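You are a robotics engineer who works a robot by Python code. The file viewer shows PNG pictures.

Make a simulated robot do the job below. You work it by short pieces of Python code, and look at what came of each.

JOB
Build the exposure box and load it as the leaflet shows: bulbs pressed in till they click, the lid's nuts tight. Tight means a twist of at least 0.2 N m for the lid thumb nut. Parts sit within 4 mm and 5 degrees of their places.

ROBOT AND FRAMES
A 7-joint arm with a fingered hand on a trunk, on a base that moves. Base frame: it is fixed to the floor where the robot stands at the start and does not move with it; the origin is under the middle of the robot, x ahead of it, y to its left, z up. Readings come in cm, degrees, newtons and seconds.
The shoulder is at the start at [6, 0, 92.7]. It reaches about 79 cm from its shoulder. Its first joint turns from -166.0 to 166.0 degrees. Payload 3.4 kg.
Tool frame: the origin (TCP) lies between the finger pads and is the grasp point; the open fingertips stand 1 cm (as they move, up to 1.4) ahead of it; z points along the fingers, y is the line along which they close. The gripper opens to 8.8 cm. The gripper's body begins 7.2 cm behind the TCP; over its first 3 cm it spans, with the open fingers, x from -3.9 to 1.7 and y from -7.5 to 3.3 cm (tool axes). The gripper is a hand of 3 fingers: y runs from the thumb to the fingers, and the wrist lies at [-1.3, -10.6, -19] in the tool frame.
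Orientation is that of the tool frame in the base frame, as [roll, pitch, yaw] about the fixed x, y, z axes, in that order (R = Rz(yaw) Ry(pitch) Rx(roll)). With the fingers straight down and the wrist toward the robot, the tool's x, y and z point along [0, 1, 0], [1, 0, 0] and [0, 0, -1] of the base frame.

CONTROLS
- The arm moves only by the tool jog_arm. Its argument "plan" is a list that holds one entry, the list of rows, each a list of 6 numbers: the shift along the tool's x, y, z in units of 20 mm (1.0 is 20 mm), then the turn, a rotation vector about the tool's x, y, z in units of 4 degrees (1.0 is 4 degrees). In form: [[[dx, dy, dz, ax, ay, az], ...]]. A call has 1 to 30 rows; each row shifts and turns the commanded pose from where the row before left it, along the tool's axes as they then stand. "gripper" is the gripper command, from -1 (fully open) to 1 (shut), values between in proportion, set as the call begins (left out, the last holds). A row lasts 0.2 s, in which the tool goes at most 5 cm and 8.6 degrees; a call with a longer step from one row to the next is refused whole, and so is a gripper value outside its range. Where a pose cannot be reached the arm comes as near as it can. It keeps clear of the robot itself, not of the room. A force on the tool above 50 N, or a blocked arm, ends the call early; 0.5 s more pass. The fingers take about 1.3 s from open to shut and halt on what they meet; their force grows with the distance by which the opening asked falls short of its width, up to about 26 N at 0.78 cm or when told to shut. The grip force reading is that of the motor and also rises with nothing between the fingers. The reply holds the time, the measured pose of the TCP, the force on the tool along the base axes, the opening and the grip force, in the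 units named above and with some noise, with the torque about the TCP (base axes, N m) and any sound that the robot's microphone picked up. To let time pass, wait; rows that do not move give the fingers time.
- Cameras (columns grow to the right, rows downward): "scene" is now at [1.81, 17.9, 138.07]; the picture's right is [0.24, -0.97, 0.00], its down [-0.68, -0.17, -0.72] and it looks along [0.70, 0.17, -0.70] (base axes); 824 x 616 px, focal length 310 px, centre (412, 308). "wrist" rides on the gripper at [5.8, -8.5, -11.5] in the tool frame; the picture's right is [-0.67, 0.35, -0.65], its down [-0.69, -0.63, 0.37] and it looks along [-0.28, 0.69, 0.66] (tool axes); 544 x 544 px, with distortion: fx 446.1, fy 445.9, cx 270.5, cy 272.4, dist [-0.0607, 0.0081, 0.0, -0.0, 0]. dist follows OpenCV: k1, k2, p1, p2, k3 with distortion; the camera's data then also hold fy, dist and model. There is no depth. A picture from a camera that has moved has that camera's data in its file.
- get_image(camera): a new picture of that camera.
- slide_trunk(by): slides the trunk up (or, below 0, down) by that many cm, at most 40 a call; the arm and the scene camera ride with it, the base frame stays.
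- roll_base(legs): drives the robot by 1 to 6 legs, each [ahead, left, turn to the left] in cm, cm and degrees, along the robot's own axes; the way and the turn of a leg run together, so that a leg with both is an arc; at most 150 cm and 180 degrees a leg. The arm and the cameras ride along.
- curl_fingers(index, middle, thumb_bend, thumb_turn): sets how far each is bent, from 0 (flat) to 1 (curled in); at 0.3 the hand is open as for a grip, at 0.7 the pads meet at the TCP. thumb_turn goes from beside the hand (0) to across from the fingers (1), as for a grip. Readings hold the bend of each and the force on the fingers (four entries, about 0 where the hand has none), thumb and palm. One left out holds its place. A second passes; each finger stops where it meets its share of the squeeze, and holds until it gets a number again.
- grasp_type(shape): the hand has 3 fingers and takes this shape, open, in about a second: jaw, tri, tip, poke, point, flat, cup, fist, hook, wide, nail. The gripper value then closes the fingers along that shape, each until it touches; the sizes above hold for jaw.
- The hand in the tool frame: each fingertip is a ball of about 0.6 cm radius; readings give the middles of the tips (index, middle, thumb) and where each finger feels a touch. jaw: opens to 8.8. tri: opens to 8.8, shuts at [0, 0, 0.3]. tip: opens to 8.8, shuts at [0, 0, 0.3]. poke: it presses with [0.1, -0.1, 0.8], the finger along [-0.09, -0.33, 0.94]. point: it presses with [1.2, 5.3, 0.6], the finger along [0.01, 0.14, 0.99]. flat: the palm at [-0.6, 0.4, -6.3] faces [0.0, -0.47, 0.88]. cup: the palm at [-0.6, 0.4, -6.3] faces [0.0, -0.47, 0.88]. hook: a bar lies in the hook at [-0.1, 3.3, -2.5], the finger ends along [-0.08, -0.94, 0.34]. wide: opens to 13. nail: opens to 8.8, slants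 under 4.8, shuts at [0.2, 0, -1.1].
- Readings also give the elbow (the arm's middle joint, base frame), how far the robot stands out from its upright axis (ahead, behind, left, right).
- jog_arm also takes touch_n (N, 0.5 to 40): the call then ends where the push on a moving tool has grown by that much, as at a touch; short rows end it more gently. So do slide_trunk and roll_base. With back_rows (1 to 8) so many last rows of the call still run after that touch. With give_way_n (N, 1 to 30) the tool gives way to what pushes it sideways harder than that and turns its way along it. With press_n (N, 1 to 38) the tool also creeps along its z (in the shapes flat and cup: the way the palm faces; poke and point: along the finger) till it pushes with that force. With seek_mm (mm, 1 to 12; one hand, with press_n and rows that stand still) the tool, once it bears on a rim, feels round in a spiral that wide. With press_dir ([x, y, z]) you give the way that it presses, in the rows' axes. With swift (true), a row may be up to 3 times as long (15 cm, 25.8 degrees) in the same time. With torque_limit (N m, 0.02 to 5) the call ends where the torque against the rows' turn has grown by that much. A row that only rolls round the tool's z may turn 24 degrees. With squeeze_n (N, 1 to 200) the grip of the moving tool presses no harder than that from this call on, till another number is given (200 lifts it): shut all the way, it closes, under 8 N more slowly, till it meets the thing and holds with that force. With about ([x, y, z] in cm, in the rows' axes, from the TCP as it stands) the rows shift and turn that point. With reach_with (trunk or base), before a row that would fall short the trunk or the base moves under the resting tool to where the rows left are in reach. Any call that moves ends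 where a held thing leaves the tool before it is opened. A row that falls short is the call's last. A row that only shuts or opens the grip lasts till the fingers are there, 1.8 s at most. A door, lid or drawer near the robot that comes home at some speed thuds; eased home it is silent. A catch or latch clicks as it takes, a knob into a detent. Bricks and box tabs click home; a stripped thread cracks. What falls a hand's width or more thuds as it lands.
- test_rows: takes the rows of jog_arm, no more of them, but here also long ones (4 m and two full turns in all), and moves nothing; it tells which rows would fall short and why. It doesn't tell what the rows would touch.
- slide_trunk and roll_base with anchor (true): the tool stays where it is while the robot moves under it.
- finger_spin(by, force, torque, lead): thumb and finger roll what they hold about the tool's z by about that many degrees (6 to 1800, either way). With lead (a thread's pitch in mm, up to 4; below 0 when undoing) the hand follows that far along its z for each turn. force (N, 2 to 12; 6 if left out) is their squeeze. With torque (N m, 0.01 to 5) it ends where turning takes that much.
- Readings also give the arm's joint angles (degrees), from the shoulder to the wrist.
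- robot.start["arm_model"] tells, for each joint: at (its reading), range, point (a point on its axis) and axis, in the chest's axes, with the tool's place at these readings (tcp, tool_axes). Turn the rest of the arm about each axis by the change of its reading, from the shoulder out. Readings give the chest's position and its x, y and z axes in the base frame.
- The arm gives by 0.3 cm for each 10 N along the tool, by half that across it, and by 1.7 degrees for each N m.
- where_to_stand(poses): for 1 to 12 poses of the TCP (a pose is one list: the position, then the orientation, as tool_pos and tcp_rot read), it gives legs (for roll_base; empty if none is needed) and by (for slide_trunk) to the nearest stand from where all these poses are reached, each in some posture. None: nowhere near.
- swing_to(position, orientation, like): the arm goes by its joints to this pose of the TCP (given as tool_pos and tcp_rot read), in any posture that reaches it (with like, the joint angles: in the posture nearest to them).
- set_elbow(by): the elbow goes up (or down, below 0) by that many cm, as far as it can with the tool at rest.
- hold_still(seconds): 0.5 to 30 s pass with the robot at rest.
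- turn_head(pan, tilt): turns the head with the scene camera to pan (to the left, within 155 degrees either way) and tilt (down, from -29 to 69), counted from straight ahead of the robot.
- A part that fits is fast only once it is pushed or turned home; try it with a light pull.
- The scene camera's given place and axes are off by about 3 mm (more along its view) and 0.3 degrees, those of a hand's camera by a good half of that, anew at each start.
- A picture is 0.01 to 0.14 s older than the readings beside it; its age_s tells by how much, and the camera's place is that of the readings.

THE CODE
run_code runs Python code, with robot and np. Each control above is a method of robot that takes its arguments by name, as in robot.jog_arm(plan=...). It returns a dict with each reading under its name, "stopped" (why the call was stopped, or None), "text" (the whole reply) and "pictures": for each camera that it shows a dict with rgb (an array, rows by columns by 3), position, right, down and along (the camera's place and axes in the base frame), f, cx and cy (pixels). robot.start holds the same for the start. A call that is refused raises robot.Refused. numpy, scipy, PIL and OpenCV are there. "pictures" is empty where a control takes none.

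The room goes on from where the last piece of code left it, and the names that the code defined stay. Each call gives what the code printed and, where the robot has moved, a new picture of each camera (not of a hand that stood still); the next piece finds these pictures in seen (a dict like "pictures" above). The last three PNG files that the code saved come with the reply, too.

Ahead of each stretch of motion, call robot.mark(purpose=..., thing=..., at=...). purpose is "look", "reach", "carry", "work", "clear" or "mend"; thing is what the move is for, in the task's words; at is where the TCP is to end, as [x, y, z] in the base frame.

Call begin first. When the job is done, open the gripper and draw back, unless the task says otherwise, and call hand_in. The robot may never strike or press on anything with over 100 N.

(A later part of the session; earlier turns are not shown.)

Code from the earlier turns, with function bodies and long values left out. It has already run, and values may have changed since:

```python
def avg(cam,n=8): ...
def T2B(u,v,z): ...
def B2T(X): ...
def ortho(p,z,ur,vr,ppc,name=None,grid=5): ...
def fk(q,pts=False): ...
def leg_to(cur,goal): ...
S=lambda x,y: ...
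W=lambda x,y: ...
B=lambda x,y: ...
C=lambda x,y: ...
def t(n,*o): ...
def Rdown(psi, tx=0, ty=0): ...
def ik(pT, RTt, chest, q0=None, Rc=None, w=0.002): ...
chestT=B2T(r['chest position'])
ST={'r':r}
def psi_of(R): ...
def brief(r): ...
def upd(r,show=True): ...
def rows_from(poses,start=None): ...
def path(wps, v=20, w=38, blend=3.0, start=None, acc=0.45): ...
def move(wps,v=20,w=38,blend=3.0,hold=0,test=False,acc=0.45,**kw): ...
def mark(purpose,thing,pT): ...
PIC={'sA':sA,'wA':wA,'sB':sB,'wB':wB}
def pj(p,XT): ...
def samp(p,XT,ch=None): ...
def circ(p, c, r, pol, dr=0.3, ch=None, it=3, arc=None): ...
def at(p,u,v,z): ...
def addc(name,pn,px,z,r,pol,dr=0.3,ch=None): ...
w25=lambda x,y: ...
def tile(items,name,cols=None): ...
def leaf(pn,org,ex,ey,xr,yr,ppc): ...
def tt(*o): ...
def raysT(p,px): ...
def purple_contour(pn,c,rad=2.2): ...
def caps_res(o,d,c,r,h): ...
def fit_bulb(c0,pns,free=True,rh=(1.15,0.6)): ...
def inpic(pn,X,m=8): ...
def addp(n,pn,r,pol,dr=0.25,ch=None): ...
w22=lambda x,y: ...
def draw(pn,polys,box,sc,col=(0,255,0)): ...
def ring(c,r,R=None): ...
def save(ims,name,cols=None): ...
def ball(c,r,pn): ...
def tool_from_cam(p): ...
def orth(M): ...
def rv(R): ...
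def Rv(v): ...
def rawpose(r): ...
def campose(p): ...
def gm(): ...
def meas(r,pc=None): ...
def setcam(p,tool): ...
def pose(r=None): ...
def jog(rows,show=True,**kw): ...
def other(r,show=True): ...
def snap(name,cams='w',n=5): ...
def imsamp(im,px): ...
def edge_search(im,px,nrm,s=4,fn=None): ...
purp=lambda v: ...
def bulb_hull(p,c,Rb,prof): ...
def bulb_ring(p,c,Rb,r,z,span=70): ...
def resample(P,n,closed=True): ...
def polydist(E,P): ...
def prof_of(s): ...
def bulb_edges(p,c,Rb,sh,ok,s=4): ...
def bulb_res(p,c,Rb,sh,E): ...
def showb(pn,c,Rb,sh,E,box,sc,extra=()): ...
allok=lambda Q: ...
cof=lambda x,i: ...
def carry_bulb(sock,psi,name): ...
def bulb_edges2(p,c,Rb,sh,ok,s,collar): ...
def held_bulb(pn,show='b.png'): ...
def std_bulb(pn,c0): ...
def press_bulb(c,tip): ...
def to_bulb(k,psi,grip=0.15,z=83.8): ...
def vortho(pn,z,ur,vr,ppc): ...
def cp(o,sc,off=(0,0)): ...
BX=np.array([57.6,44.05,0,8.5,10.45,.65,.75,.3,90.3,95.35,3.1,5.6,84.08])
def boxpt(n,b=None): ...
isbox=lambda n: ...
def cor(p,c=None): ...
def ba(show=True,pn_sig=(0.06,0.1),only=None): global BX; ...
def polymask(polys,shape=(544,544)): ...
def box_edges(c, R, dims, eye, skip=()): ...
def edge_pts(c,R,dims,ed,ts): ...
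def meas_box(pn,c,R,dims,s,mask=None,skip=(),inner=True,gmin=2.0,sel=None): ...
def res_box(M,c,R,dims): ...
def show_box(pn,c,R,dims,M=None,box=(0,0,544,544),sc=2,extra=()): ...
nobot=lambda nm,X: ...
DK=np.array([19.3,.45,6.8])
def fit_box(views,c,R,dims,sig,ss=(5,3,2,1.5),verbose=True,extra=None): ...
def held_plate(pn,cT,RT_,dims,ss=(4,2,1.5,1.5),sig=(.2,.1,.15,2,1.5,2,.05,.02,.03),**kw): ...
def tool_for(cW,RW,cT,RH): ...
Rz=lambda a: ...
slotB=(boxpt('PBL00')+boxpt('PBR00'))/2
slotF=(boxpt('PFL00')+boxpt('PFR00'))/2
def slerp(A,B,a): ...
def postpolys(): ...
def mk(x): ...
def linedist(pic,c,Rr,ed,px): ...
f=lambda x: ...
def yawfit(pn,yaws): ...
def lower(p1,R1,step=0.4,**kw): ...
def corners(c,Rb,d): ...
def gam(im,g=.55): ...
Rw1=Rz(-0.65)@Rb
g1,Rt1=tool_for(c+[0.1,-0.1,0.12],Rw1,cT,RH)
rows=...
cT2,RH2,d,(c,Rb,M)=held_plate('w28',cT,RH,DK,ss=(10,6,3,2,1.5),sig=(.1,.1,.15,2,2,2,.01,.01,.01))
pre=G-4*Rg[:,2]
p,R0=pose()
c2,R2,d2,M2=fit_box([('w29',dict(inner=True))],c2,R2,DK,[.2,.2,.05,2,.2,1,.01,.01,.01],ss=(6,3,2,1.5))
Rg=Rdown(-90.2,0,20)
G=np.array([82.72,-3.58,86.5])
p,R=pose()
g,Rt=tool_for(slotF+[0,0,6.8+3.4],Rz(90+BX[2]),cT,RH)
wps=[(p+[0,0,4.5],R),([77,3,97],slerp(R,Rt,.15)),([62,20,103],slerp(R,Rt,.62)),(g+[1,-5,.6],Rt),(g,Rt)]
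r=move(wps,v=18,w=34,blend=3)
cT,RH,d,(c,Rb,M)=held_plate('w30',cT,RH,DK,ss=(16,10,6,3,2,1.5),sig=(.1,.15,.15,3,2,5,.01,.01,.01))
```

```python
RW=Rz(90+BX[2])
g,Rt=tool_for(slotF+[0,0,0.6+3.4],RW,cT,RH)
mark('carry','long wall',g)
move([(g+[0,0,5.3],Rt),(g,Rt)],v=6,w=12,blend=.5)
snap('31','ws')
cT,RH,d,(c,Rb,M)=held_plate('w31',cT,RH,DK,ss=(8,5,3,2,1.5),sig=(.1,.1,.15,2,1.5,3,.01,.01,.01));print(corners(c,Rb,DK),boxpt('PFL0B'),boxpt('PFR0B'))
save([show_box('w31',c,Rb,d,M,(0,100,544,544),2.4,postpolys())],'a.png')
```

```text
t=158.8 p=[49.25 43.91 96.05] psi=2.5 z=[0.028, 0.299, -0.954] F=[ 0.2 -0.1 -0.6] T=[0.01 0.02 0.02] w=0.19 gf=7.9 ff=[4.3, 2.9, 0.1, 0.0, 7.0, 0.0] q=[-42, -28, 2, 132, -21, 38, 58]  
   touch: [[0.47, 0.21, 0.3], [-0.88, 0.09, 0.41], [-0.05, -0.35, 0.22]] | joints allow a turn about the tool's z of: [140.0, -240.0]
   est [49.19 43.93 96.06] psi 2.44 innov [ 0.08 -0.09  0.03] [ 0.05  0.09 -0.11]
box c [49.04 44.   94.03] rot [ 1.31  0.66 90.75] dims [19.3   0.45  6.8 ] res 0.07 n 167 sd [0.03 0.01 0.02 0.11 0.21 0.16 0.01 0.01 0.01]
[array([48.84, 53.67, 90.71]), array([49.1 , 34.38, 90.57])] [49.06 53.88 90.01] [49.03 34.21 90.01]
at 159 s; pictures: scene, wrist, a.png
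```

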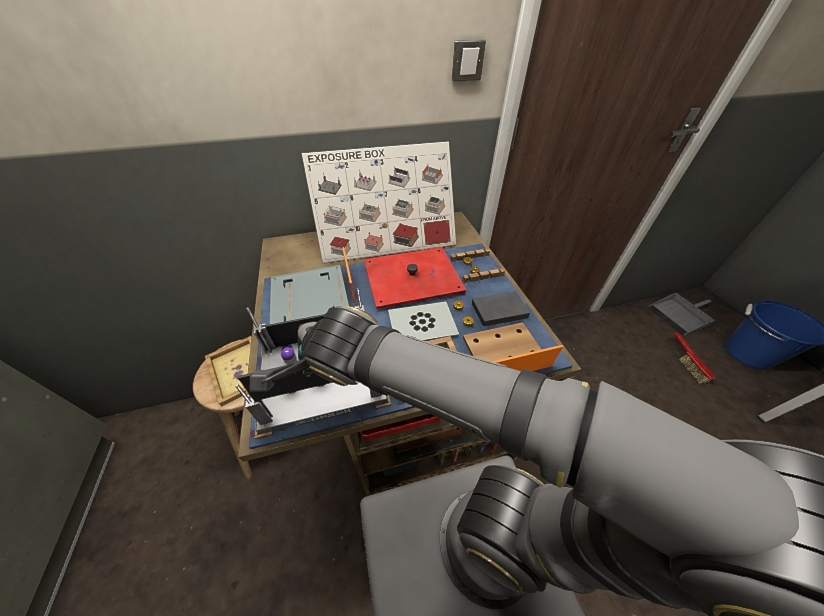

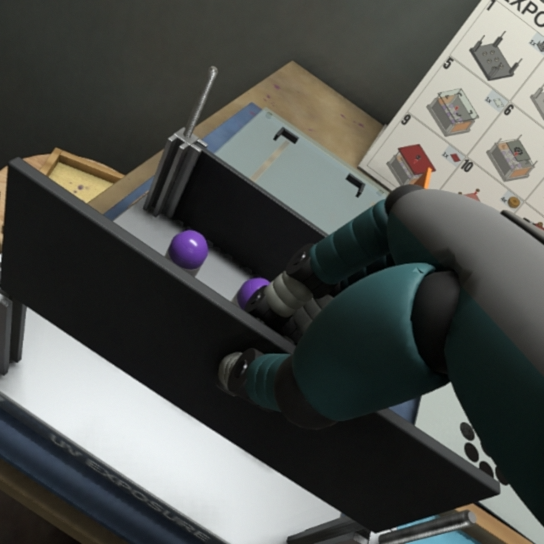

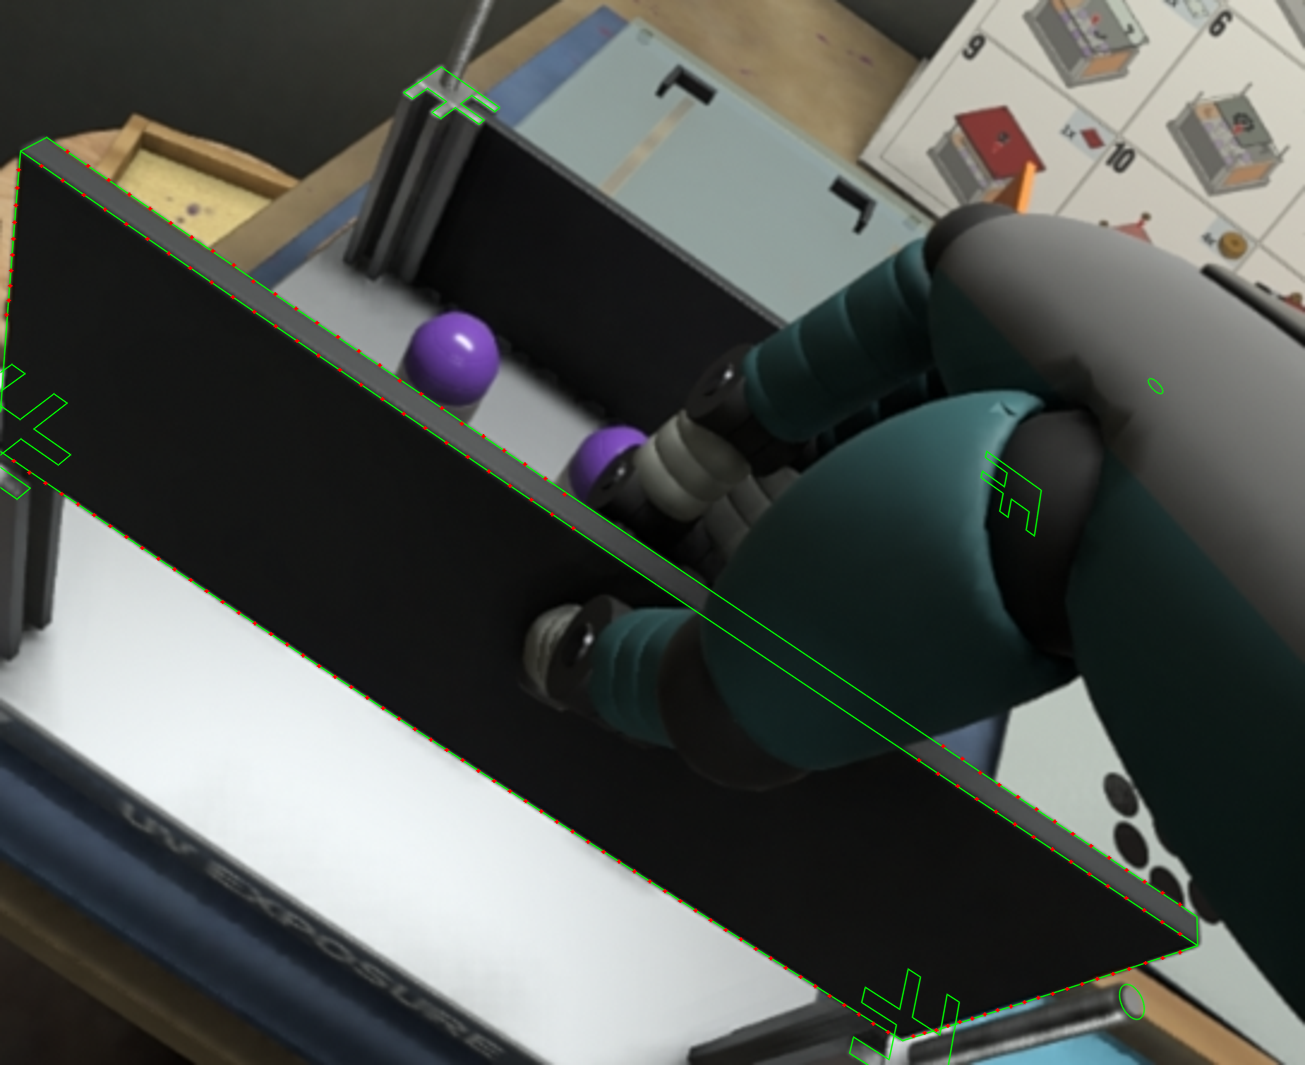

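```python
def slide_in(slot,yaw,cT,RH,H,what):
    p,R=pose();g,Rt=tool_for(slot+[0,0,-0.7+H/2],Rz(yaw),cT,RH)
    mark('carry',what,g-[0,0,6.3]);g1=g+[0,0,1.15]
    rows=rows_from([(g1,Rt)]+[(g+[0,0,z],Rt) for z in (0.95,0.7,0.35,0)]+[(g-[0,0,z],Rt) for z in np.arange(.5,6.8,.5)])
    return jog(rows,touch_n=3)
r=slide_in(slotF,89.75,cT,RH,6.8,'long wall')
snap('32','ws')
cT2,RH2,d,(c,Rb,M)=held_plate('w32',cT,RH,DK,ss=(10,6,3,2,1.5),sig=(.1,.1,.15,2,2,2,.01,.01,.01));print(corners(c,Rb,DK))
```

```text
t=163.3 p=[49.12 44.05 88.44] psi=1.5 z=[0.056, 0.293, -0.954] F=[-0.3 -0.   0.8] T=[0.   0.01 0.02] w=0.21 gf=7.7 ff=[4.0, 3.2, 0.0, 0.0, 7.4, 0.0] q=[-34, -24, 10, 143, -33, 23, 74] 
   STOP: stopped in row 18: the force on the tool changed by as much as was asked; the commanded pose now lies on the row's line, as far along as the tool got 
   touch: [[0.48, 0.19, 0.2], [-0.95, 0.06, 0.34], [0.06, -0.25, 0.24]] | joints allow a turn about the tool's z of: [140.0, -260.0] | stopped in row 18: the force on the tool changed by as much as was asked; the commanded pose now lies on the row's line, as far along as the tool got
   est [49.17 44.05 88.47] psi 1.52 innov [0.02 0.06 0.24] [-0.02  0.12 -0.07]
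box c [49.09 44.2  86.4 ] rot [ 1.08  0.04 90.26] dims [19.3   0.45  6.8 ] res 0.15 n 154 sd [0.07 0.05 0.07 0.21 0.24 0.2  0.01 0.01 0.01]
[array([49.  , 53.89, 83.11]), array([49.09, 34.59, 82.89])]
at 163 s; pictures: scene, wrist
```

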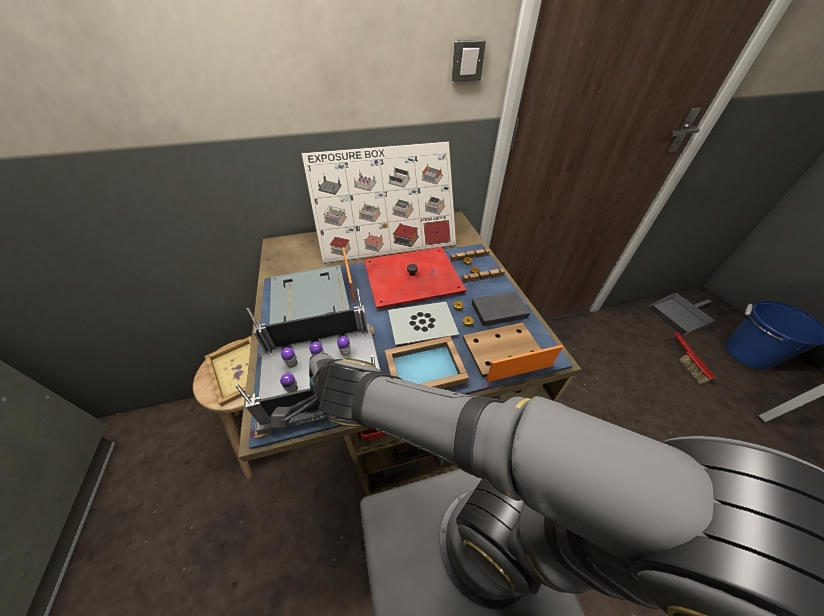

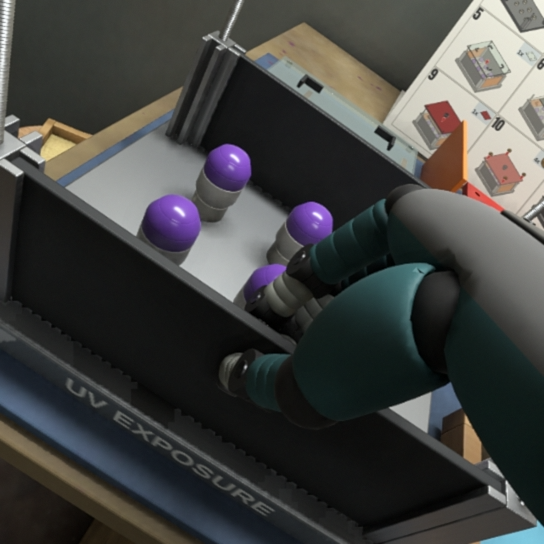

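```python
OD=np.array([15.3,.45,6.8])
o1c,o1R,d,M1=fit_box([('w14',{}),('w16',{}),('wB',{}),('sB',{}),('sA',{}),('wA',{})],[47.1,3.6,84.42],Rz(90),OD,[.3,.3,.1,1,.3,1,.1,.01,.02],ss=(5,3,2,1.5))
o2c,o2R,d,M2=fit_box([('w1',{}),('w2',{}),('w15',{}),('w5',{}),('wA',{}),('sA',{}),('sB',{})],[84.6,34.3,84.42],Rz(0),OD,[.3,.3,.1,1,.3,1,.1,.01,.02],ss=(5,3,2,1.5))
save([show_box('sB',o1c,o1R,OD,M1[3],(470,335,570,390),6),show_box('w14',o1c,o1R,OD,M1[0],(180,270,440,544),2),show_box('w15',o2c,o2R,OD,M2[2],(300,90,440,240),4),show_box('w1',o2c,o2R,OD,M2[0],(250,150,350,270),5)],'a.png',2)
ch=np.r_[chestT[:2],92.6]
slotL=(boxpt('PFL00')+boxpt('PBL00'))/2;slotR=(boxpt('PFR00')+boxpt('PBR00'))/2
for nm,p_,R_ in [('or1',[47,3.7,86.5],Rdown(0,0,20)),('or1',[47,3.7,86.5],Rdown(0,0,0)),('R-',slotR+[0,0,12],Rdown(-90,0,20)),('R-',slotR-[0,0,1.5],Rdown(-90,0,20)),('R-35',slotR+[0,0,12],Rdown(-90,0,35)),('L+20',slotL+[0,0,12],Rdown(90,0,20)),('L+20',slotL-[0,0,1.5],Rdown(90,0,20)),('L+0',slotL+[0,0,12],Rdown(90,0,0)),('L-30',slotL+[0,0,12],Rdown(90,0,-30)),('L-30',slotL-[0,0,1.5],Rdown(90,0,-30)),('or2-35',[84.5,34.3,86.5],Rdown(-90,0,35)),('or2-35u',[84.5,34.3,92],Rdown(-90,0,35)),('or2+',[84.5,34.3,86.5],Rdown(90,0,-30))]:
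    q,e=ik(p_,R_,ch);print(nm,q.round(),round(e,2))
def toolproj(X):
    p=cor(PIC['w32']);pt,Rt=PIC['w32']['tool'];return pj(p,pt+np.array(X)@Rt.T)
for ty in (35,20,10,0,-30):
    R_=Rdown(0,0,ty);print(ty,toolproj([R_.T@[0,a,b] for a in(7.65,-7.65) for b in (1.3,-5.5)]).round().tolist())
```

```text
box c [46.96  3.77 84.3 ] rot [-1.14 -0.79 89.12] dims [15.25  0.43  6.82] res 0.44 n 577 sd [0.03 0.01 0.01 0.15 0.13 0.13 0.05 0.01 0.02]
box c [84.92 34.55 84.42] rot [-0.09  0.    0.3 ] dims [15.32  0.44  6.78] res 0.19 n 1026 sd [0.04 0.01 0.02 0.13 0.15 0.08 0.06 0.01 0.02]
or1 [ 45.  -4. -16. 129.  47.  61. -80.] 0.0
or1 [ 21. -21. -30. 139.  29.  39. -70.] 0.0
R- [-31.   2.   8.  93. -40.  97. 136.] 0.0
R- [-39.   7.   1. 112. -41.  78. 152.] 0.0
R-35 [-23.  -6.  20. 105. -47.  88. 150.] 0.0
L+20 [-18.  36.  21.  47.  29.  91. -47.] 0.0
L+20 [-13.  36.  22.  74.  30.  70. -62.] 0.0
L+0 [-24.  19.  11.  68.  28.  73. -60.] 0.0
L-30 [-42.   0.  -1.  95.  18.  41. -69.] 0.0
L-30 [-26.   6.  15. 114.  35.  18. -89.] 0.01
or2-35 [-39.  63. -40.  42. -14.  68. 129.] 0.0
or2-35u [-34.  62. -34.  30. -17.  77. 124.] 0.0
or2+ [  14.   56.   37.   50.    8.   51. -103.] 0.0
35 [[55.0, 248.0], [83.0, 356.0], [489.0, 420.0], [406.0, 495.0]]
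20 [[60.0, 209.0], [53.0, 317.0], [461.0, 448.0], [355.0, 493.0]]
10 [[71.0, 185.0], [36.0, 289.0], [437.0, 461.0], [321.0, 488.0]]
0 [[92.0, 164.0], [23.0, 259.0], [411.0, 469.0], [288.0, 480.0]]
-30 [[209.0, 135.0], [20.0, 161.0], [327.0, 472.0], [196.0, 443.0]]
at 163 s; pictures: a.png
```

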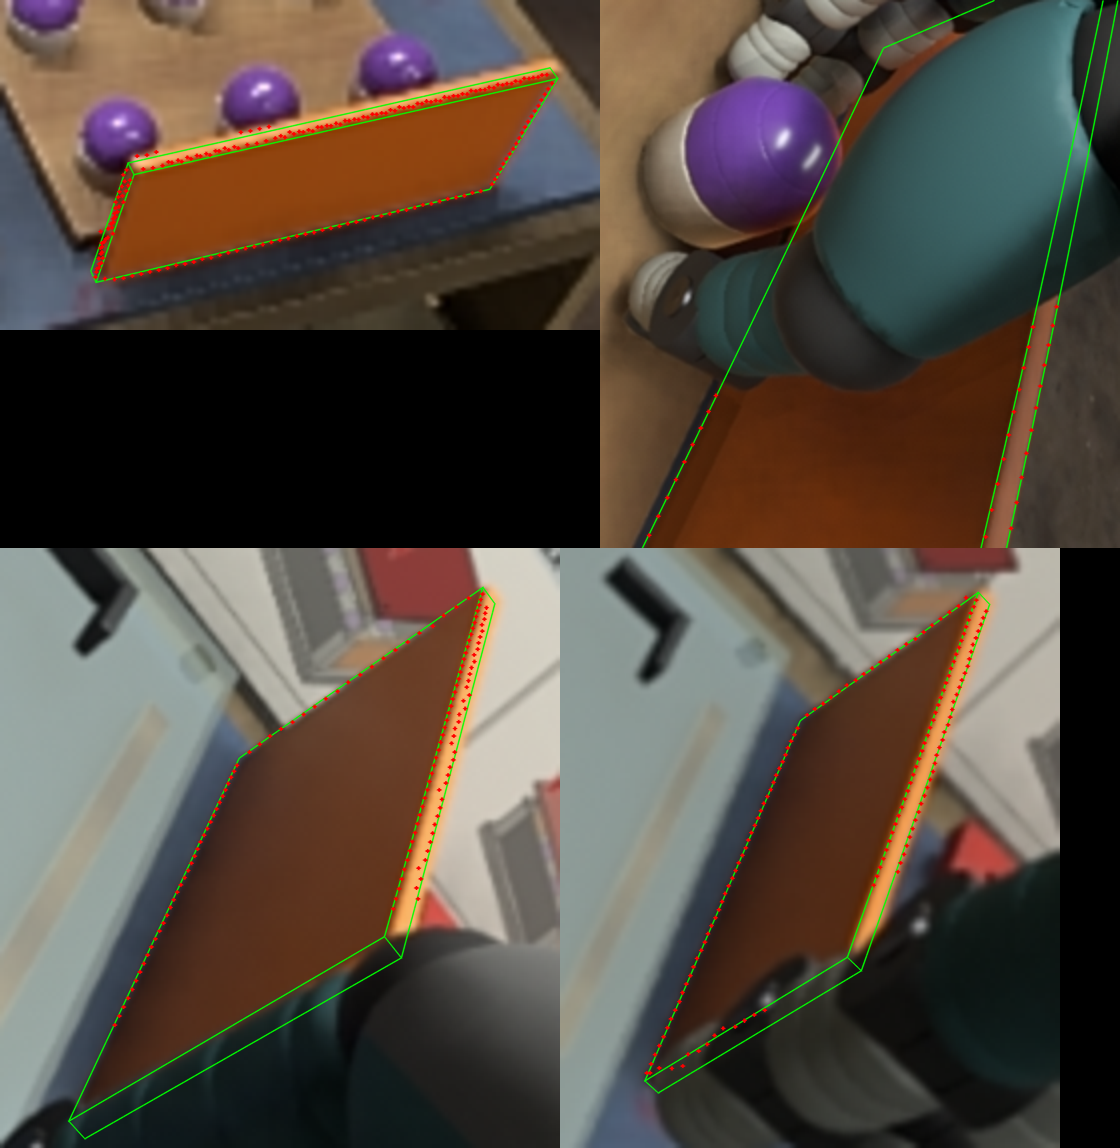

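```python
Rg=Rdown(-0.5,0,0);G=np.array([47.05,3.85,86.5]);pre=G+[0,0,3.6]
p,R0=pose()
wps=[(p+[0,-1,6],R0),([49,39,98.3],slerp(R0,Rg,.25)),([48,26,98.3],slerp(R0,Rg,.6)),(pre+[0,2,3],Rg),(pre,Rg)]
move(wps,test=True)
mark('clear','long wall',p+[0,-1,6]);jog([[0]*6]*2,gripper=0.3,show=False)
mark('reach','short wall',G)
move(wps,v=22,w=40,blend=2.5)
snap('33','ws')
o1c,o1R,d,M1=fit_box([('w33',dict(inner=True))],[46.96,3.77,84.42],Rz(89.5),OD,[.2,.2,.05,1,.2,1,.05,.01,.01],ss=(8,5,3,2,1.5))
save([show_box('w33',o1c,o1R,d,M1[0],(0,130,544,544),2)],'a.png')
```

```text
15 every row is in reach
fingertips at the last pose, as now bent (base frame): [[44.7, 16.5, 89.8], [45.0, 15.1, 89.8], [43.6, 15.7, 89.9]]
t=168.9 p=[46.72  3.71 89.83] psi=-0.7 z=[-0.002, 0.0, -1.0] F=[-0.3  0.1  0.1] T=[-0.02 -0.03 -0.01] w=2.99 gf=0.1 ff=[0.0, 0.0, 0.0, 0.0, 0.0, 0.0] q=[-39, -70, -58, 135, -55, 60, 3]  
   joints allow a turn about the tool's z of: [0.0, -170.0]
   est [46.74  3.68 89.91] psi -0.70 innov [-0.31 -0.17 -0.19] [ 0.11 -0.01  0.2 ]
box c [46.95  3.64 84.43] rot [ 0.27  0.23 89.68] dims [15.29  0.46  6.8 ] res 0.10 n 132 sd [0.02 0.02 0.04 0.13 0.16 0.11 0.04 0.01 0.01]
at 169 s; pictures: scene, wrist, a.png
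```

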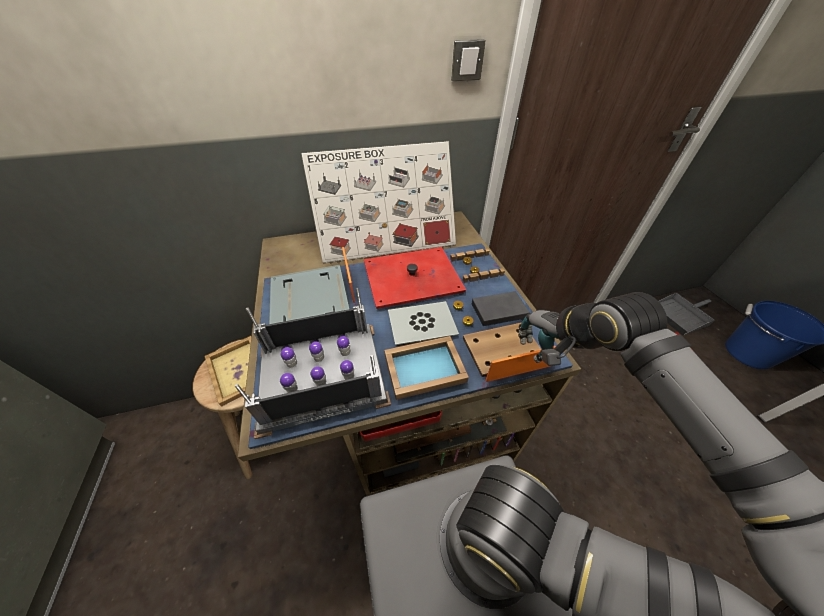

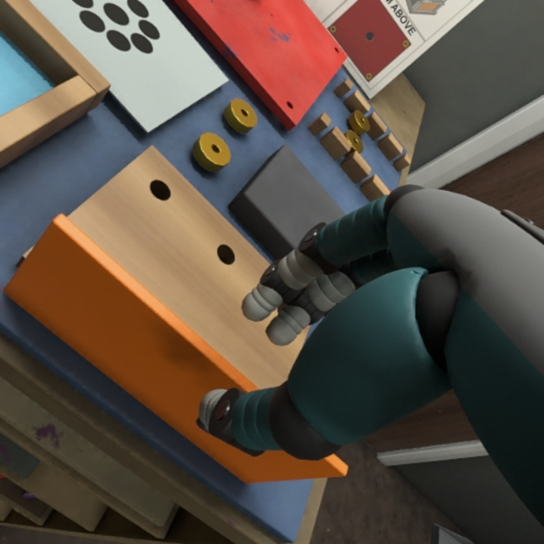

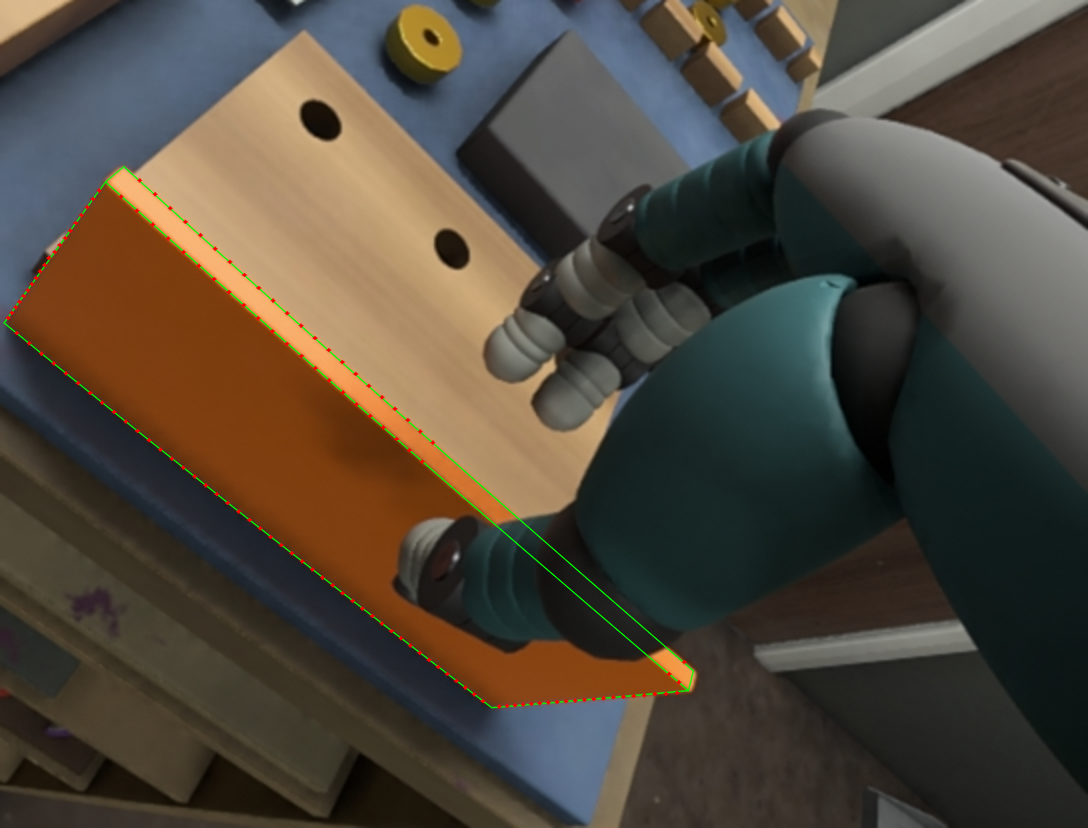

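```python
print(B2T(ST['r']['elbow']))
Rg=Rdown(-0.3,0,0);G=np.array([47.04,3.72,86.5])
mark('reach','short wall',G)
move([(G,Rg)],v=9,show=False)
r=jog([[0]*6],gripper=1,squeeze_n=7.5);print(r['fingertips'])
p,R=pose();cT=R.T@(o1c-p);RH=R.T@o1R
g,Rt=tool_for(slotL+[0,0,6.8+3.4],Rz(180+BX[2]),cT,RH)
wps=[(p+[0,0,4],R),([51,9,98],slerp(R,Rt,.15)),([55,22,103],slerp(R,Rt,.5)),(g+[0,-7,.6],Rt),(g,Rt)]
print(robot.test_rows(plan=[rows_from(path(wps,18,34,3))])['text'])
```

```text
[  5.48   4.24 102.9 ]
t=172.3 p=[47.25  3.75 86.59] psi=-0.2 z=[-0.0, -0.002, -1.0] F=[-0.7 -0.1  0.5] T=[-0.01  0.01  0.03] w=0.33 gf=6.9 ff=[3.6, 2.6, 0.0, 0.0, 6.1, 0.1] q=[-39, -70, -63, 138, -59, 55, 3]  
   mean force: [-0.06, 0.18, -0.05] | touch: [[0.5, 0.14, 0.32], [-0.8, 0.05, 0.26], [0.03, -0.44, 0.19]] | joints allow a turn about the tool's z of: [0.0, -180.0]
   est [47.14  3.72 86.58] psi -0.26 innov [ 0.08 -0.    0.04] [ 0.01 -0.03 -0.03]
[[0.38, 0.54, 0.28], [-0.97, 0.39, 0.33], [0.11, -0.91, 0.2]]
would fall short: row 20 (row 20: joint 1 at its end (1 is at the shoulder); short by 0.9 cm and 0.0 degrees; another posture of the arm reaches the last pose; with reach_with the robot looks for a place from which the rows are in reach)
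fingertips at the last pose, as now bent (base frame): [[40.7, 68.3, 102.1], [42.0, 68.6, 102.1], [41.3, 67.0, 102.2]]
at 172 s; pictures: scene, wrist
```

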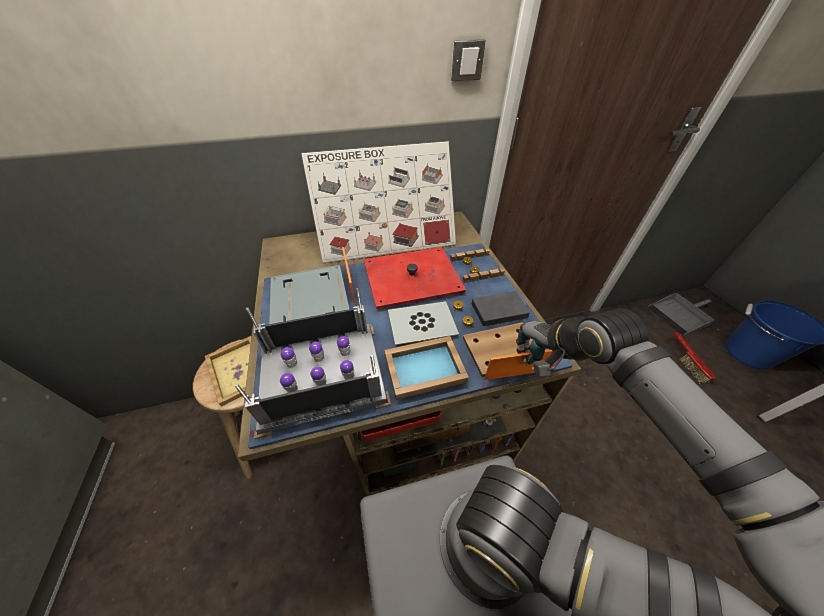

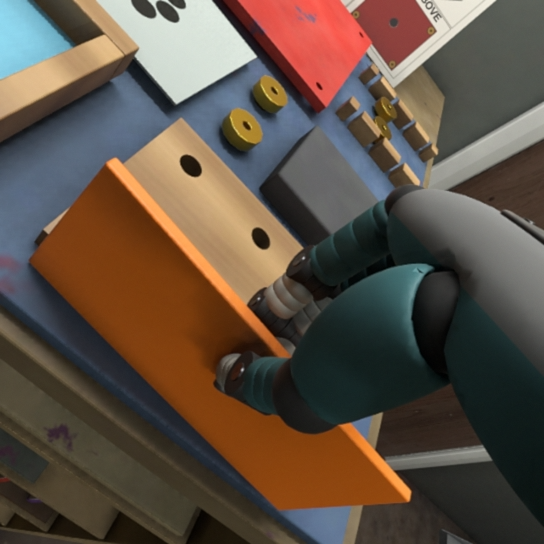

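```python
mark('carry','short wall',g)
move([(p+[0,0,4],R)],v=10,show=False)
r=other(robot.set_elbow(by=14));print(B2T(r['elbow']))
wps=wps[1:]
print(robot.test_rows(plan=[rows_from(path(wps,18,34,3))])['text'])
```

```text
t=174.1 p=[47.22  3.94 90.52] psi=-0.2 z=[-0.0, -0.002, -1.0] F=[ 0.   0.  -0.1] T=[0.01 0.01 0.02] w=0.16 gf=7.4 ff=[3.5, 2.5, 0.0, 0.0, 6.0, 0.0] q=[-39, -69, -57, 134, -53, 60, 2]  
   touch: [[0.56, 0.13, 0.28], [-0.83, 0.0, 0.33], [-0.01, -0.48, 0.11]] | out of reach, approached as far as the arm can: row 1
[  5.84   4.37 103.69]
would fall short: row 19 (row 19: joint 1 at its end (1 is at the shoulder); short by 0.8 cm and 0.0 degrees; another posture of the arm reaches the last pose; with reach_with the robot looks for a place from which the rows are in reach)
fingertips at the last pose, as now bent (base frame): [[40.7, 68.3, 102.1], [42.1, 68.5, 102.1], [41.4, 67.0, 102.2]]
at 174 s; pictures: scene, wrist
```

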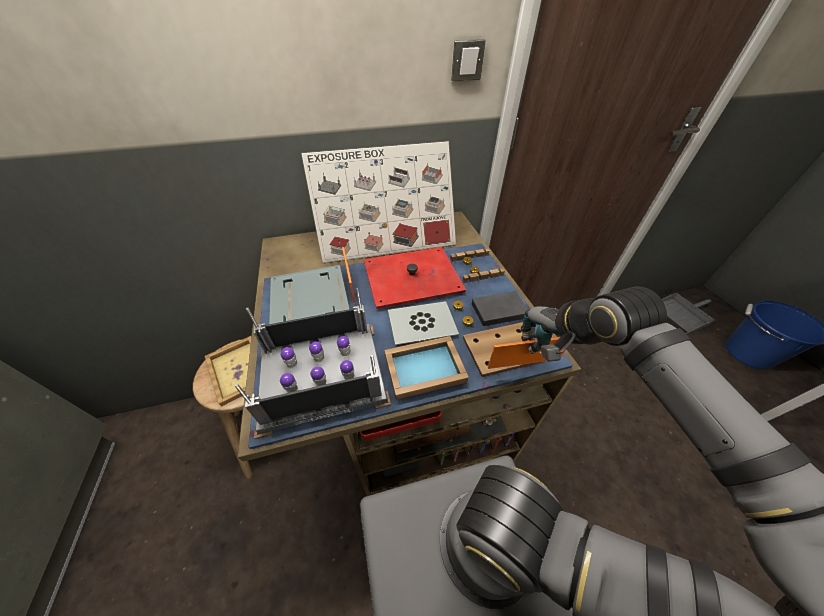

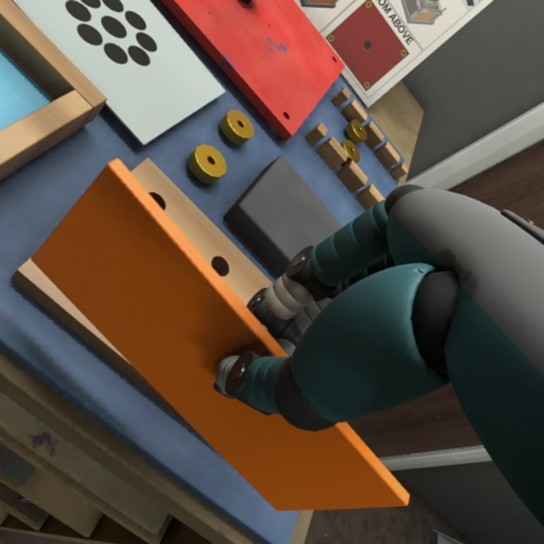

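```python
p,R=pose()
def tr(ps):
    t=robot.test_rows(plan=[rows_from(ps)])['text'];return t.split('\n')[0]
def thin(ps,n=30):
    return ps if len(ps)<=n else [ps[int(round(i))] for i in np.linspace(0,len(ps)-1,n)]
for nm,slot,yaw in [('R+',slotR,180),('R-',slotR,0),('L+',slotL,180)]:
    g,Rt=tool_for(slot+[0,0,6.8+3.4],Rz(yaw+BX[2]),cT,RH)
    for um,zm in ((55,103),(62,103),(68,103),(60,110)):
        wps=[([(47+um)/2,9,98],slerp(R,Rt,.15)),([um,21,zm],slerp(R,Rt,.6)),(g+[1,-5,.6],Rt),(g,Rt),(g-[0,0,13.7],Rt)]
        print(nm,um,zm,tr(thin(path(wps,18,34,3))))
```

```text
R+ 55 103 every row is in reach
R+ 62 103 every row is in reach
R+ 68 103 every row is in reach
R+ 60 110 every row is in reach
R- 55 103 every row is in reach
R- 62 103 every row is in reach
R- 68 103 every row is in reach
R- 60 110 every row is in reach
L+ 55 103 every row is in reach
L+ 62 103 every row is in reach
L+ 68 103 every row is in reach
L+ 60 110 every row is in reach
at 174 s; pictures: scene, wrist
```

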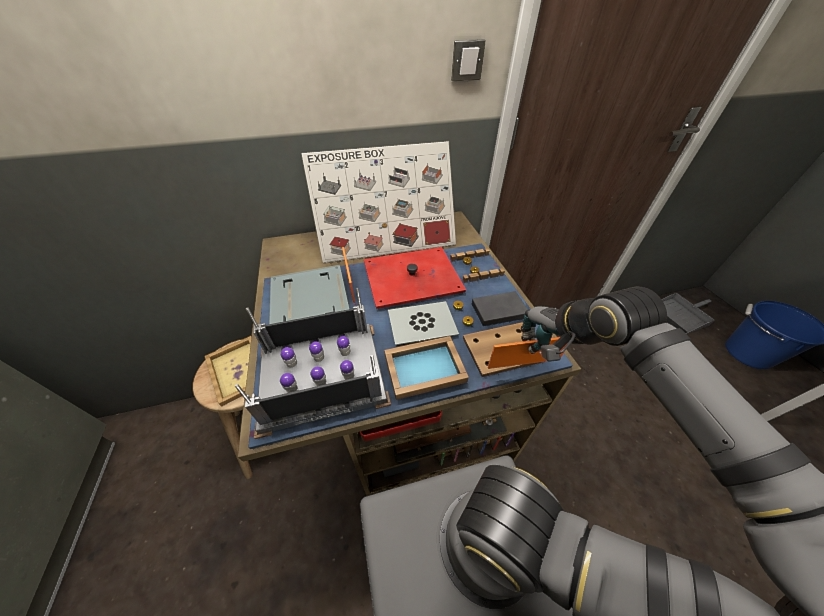

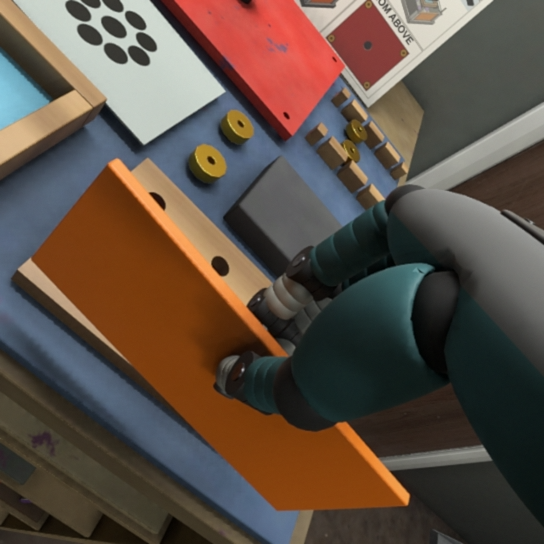

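```python
g,Rt=tool_for(slotR+[0,0,6.8+3.4],Rz(180+BX[2]),cT,RH)
wps=[([52.5,9,98],slerp(R,Rt,.2)),([57.5,21,103],slerp(R,Rt,.7)),(g,Rt)]
print(tr(path(wps,18,36,3)))
mark('carry','short wall',g)
r=move(wps,v=18,w=36,blend=3);print(r['fingertips'],B2T(r['elbow']))
snap('34','ws')
cT,RH,d,(c,Rb,M)=held_plate('w34',cT,RH,OD,ss=(16,10,6,3,2,1.5),sig=(.1,.15,.15,3,2,5,.01,.01,.01));print(rv(Rz(180)@Rb))
save([show_box('w34',c,Rb,d,M,(0,100,544,544),2.2,postpolys())],'a.png')
```

```text
every row is in reach
t=178.4 p=[ 57.7   33.7  102.34] psi=89.8 z=[0.0, 0.007, -1.0] F=[-0.3  0.2 -0.8] T=[ 0.02 -0.01 -0.02] w=0.12 gf=7.5 ff=[2.9, 2.9, 0.0, 0.0, 5.8, 0.0] q=[-124, -58, -65, 87, -31, 85, -41]  
   touch: [[0.52, 0.14, 0.34], [-0.84, -0.03, 0.26], [0.01, -0.42, 0.23]] | joints allow a turn about the tool's z of: [190.0, -50.0]
   est [ 57.56  33.84 102.35] psi 89.79 innov [ 0.17  0.12 -0.01] [-0.11  0.05  0.21]
[[0.55, 0.49, 0.3], [-0.96, 0.38, 0.32], [0.03, -0.74, 0.2]] [ 36.73   5.74 107.84]
box c [ 57.74  33.48 100.18] rot [ -0.17   3.94 173.21] dims [15.3   0.46  6.8 ] res 0.17 n 143 sd [0.01 0.02 0.03 0.14 0.19 0.16 0.01 0.01 0.01]
[ 2.6   0.11 -6.75]
at 178 s; pictures: scene, wrist, a.png
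```

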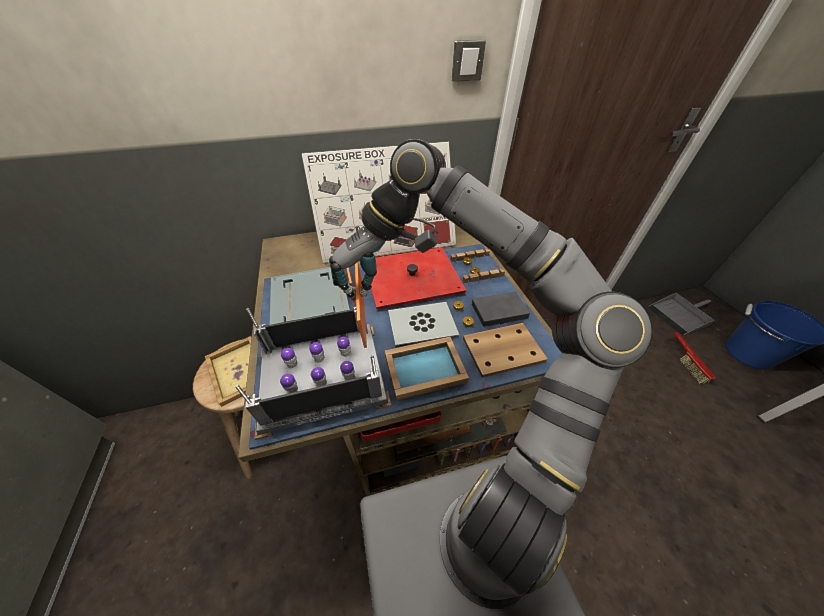

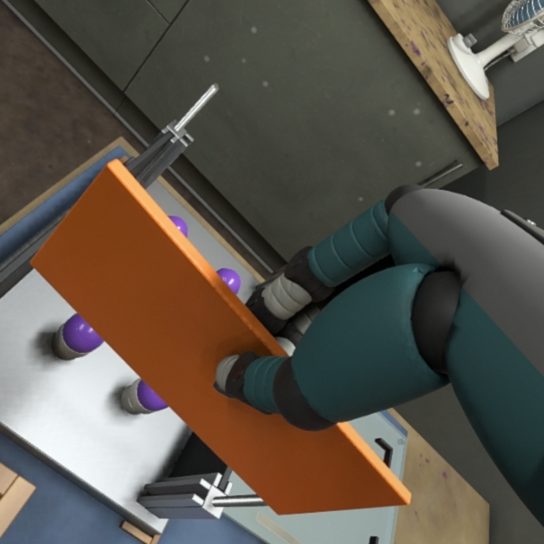

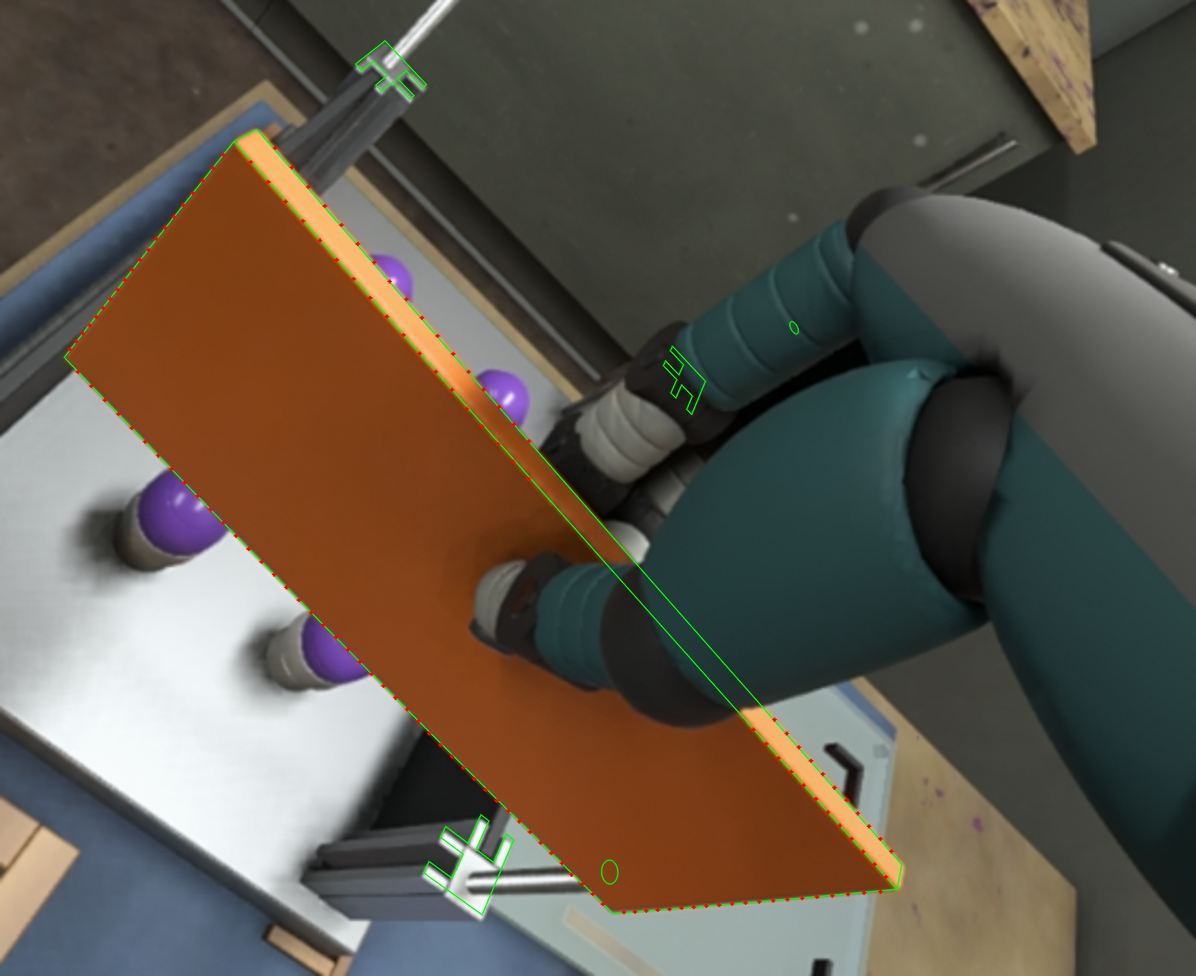

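```python
RW=Rz(180+BX[2])
g,Rt=tool_for(slotR+[0,0,0.6+3.4],RW,cT,RH)
mark('carry','short wall',g)
r=move([(g+[0,0,5.3],Rt),(g,Rt)],v=6,w=14,blend=.5);print(B2T(r['elbow']))
snap('35','ws')
cT,RH,d,(c,Rb,M)=held_plate('w35',cT,RH,OD,ss=(8,5,3,2,1.5),sig=(.1,.1,.15,2,1.5,3,.01,.01,.01));print(corners(c,Rb,OD),boxpt('PFRB0'),boxpt('PBRB0'))
save([show_box('w35',c,Rb,d,M,(0,100,544,544),2.4,postpolys())],'a.png')
```

```text
t=180.8 p=[57.16 33.71 96.42] psi=96.7 z=[-0.005, 0.054, -0.999] F=[ 0.5 -0.1 -1. ] T=[-0.03 -0.    0.  ] w=0.15 gf=7.4 ff=[3.3, 3.0, 0.0, 0.0, 6.1, 0.0] q=[-121, -66, -69, 96, -32, 80, -49]  
   touch: [[0.57, 0.25, 0.28], [-0.91, -0.17, 0.12], [0.03, -0.46, 0.27]] | joints allow a turn about the tool's z of: [220.0, -60.0]
   est [57.24 33.79 96.3 ] psi 96.57 innov [-0.18  0.    0.24] [-0.02 -0.   -0.26]
[ 37.41   3.25 104.3 ]
box c [57.5  33.54 94.14] rot [ -2.7   -0.19 177.14] dims [15.3   0.46  6.8 ] res 0.23 n 145 sd [0.01 0.02 0.02 0.14 0.2  0.18 0.01 0.01 0.01]
[array([49.97, 33.92, 90.51]), array([65.24, 33.17, 90.97])] [49.67 33.57 90.01] [65.38 33.55 90.01]
at 181 s; pictures: scene, wrist, a.png
```

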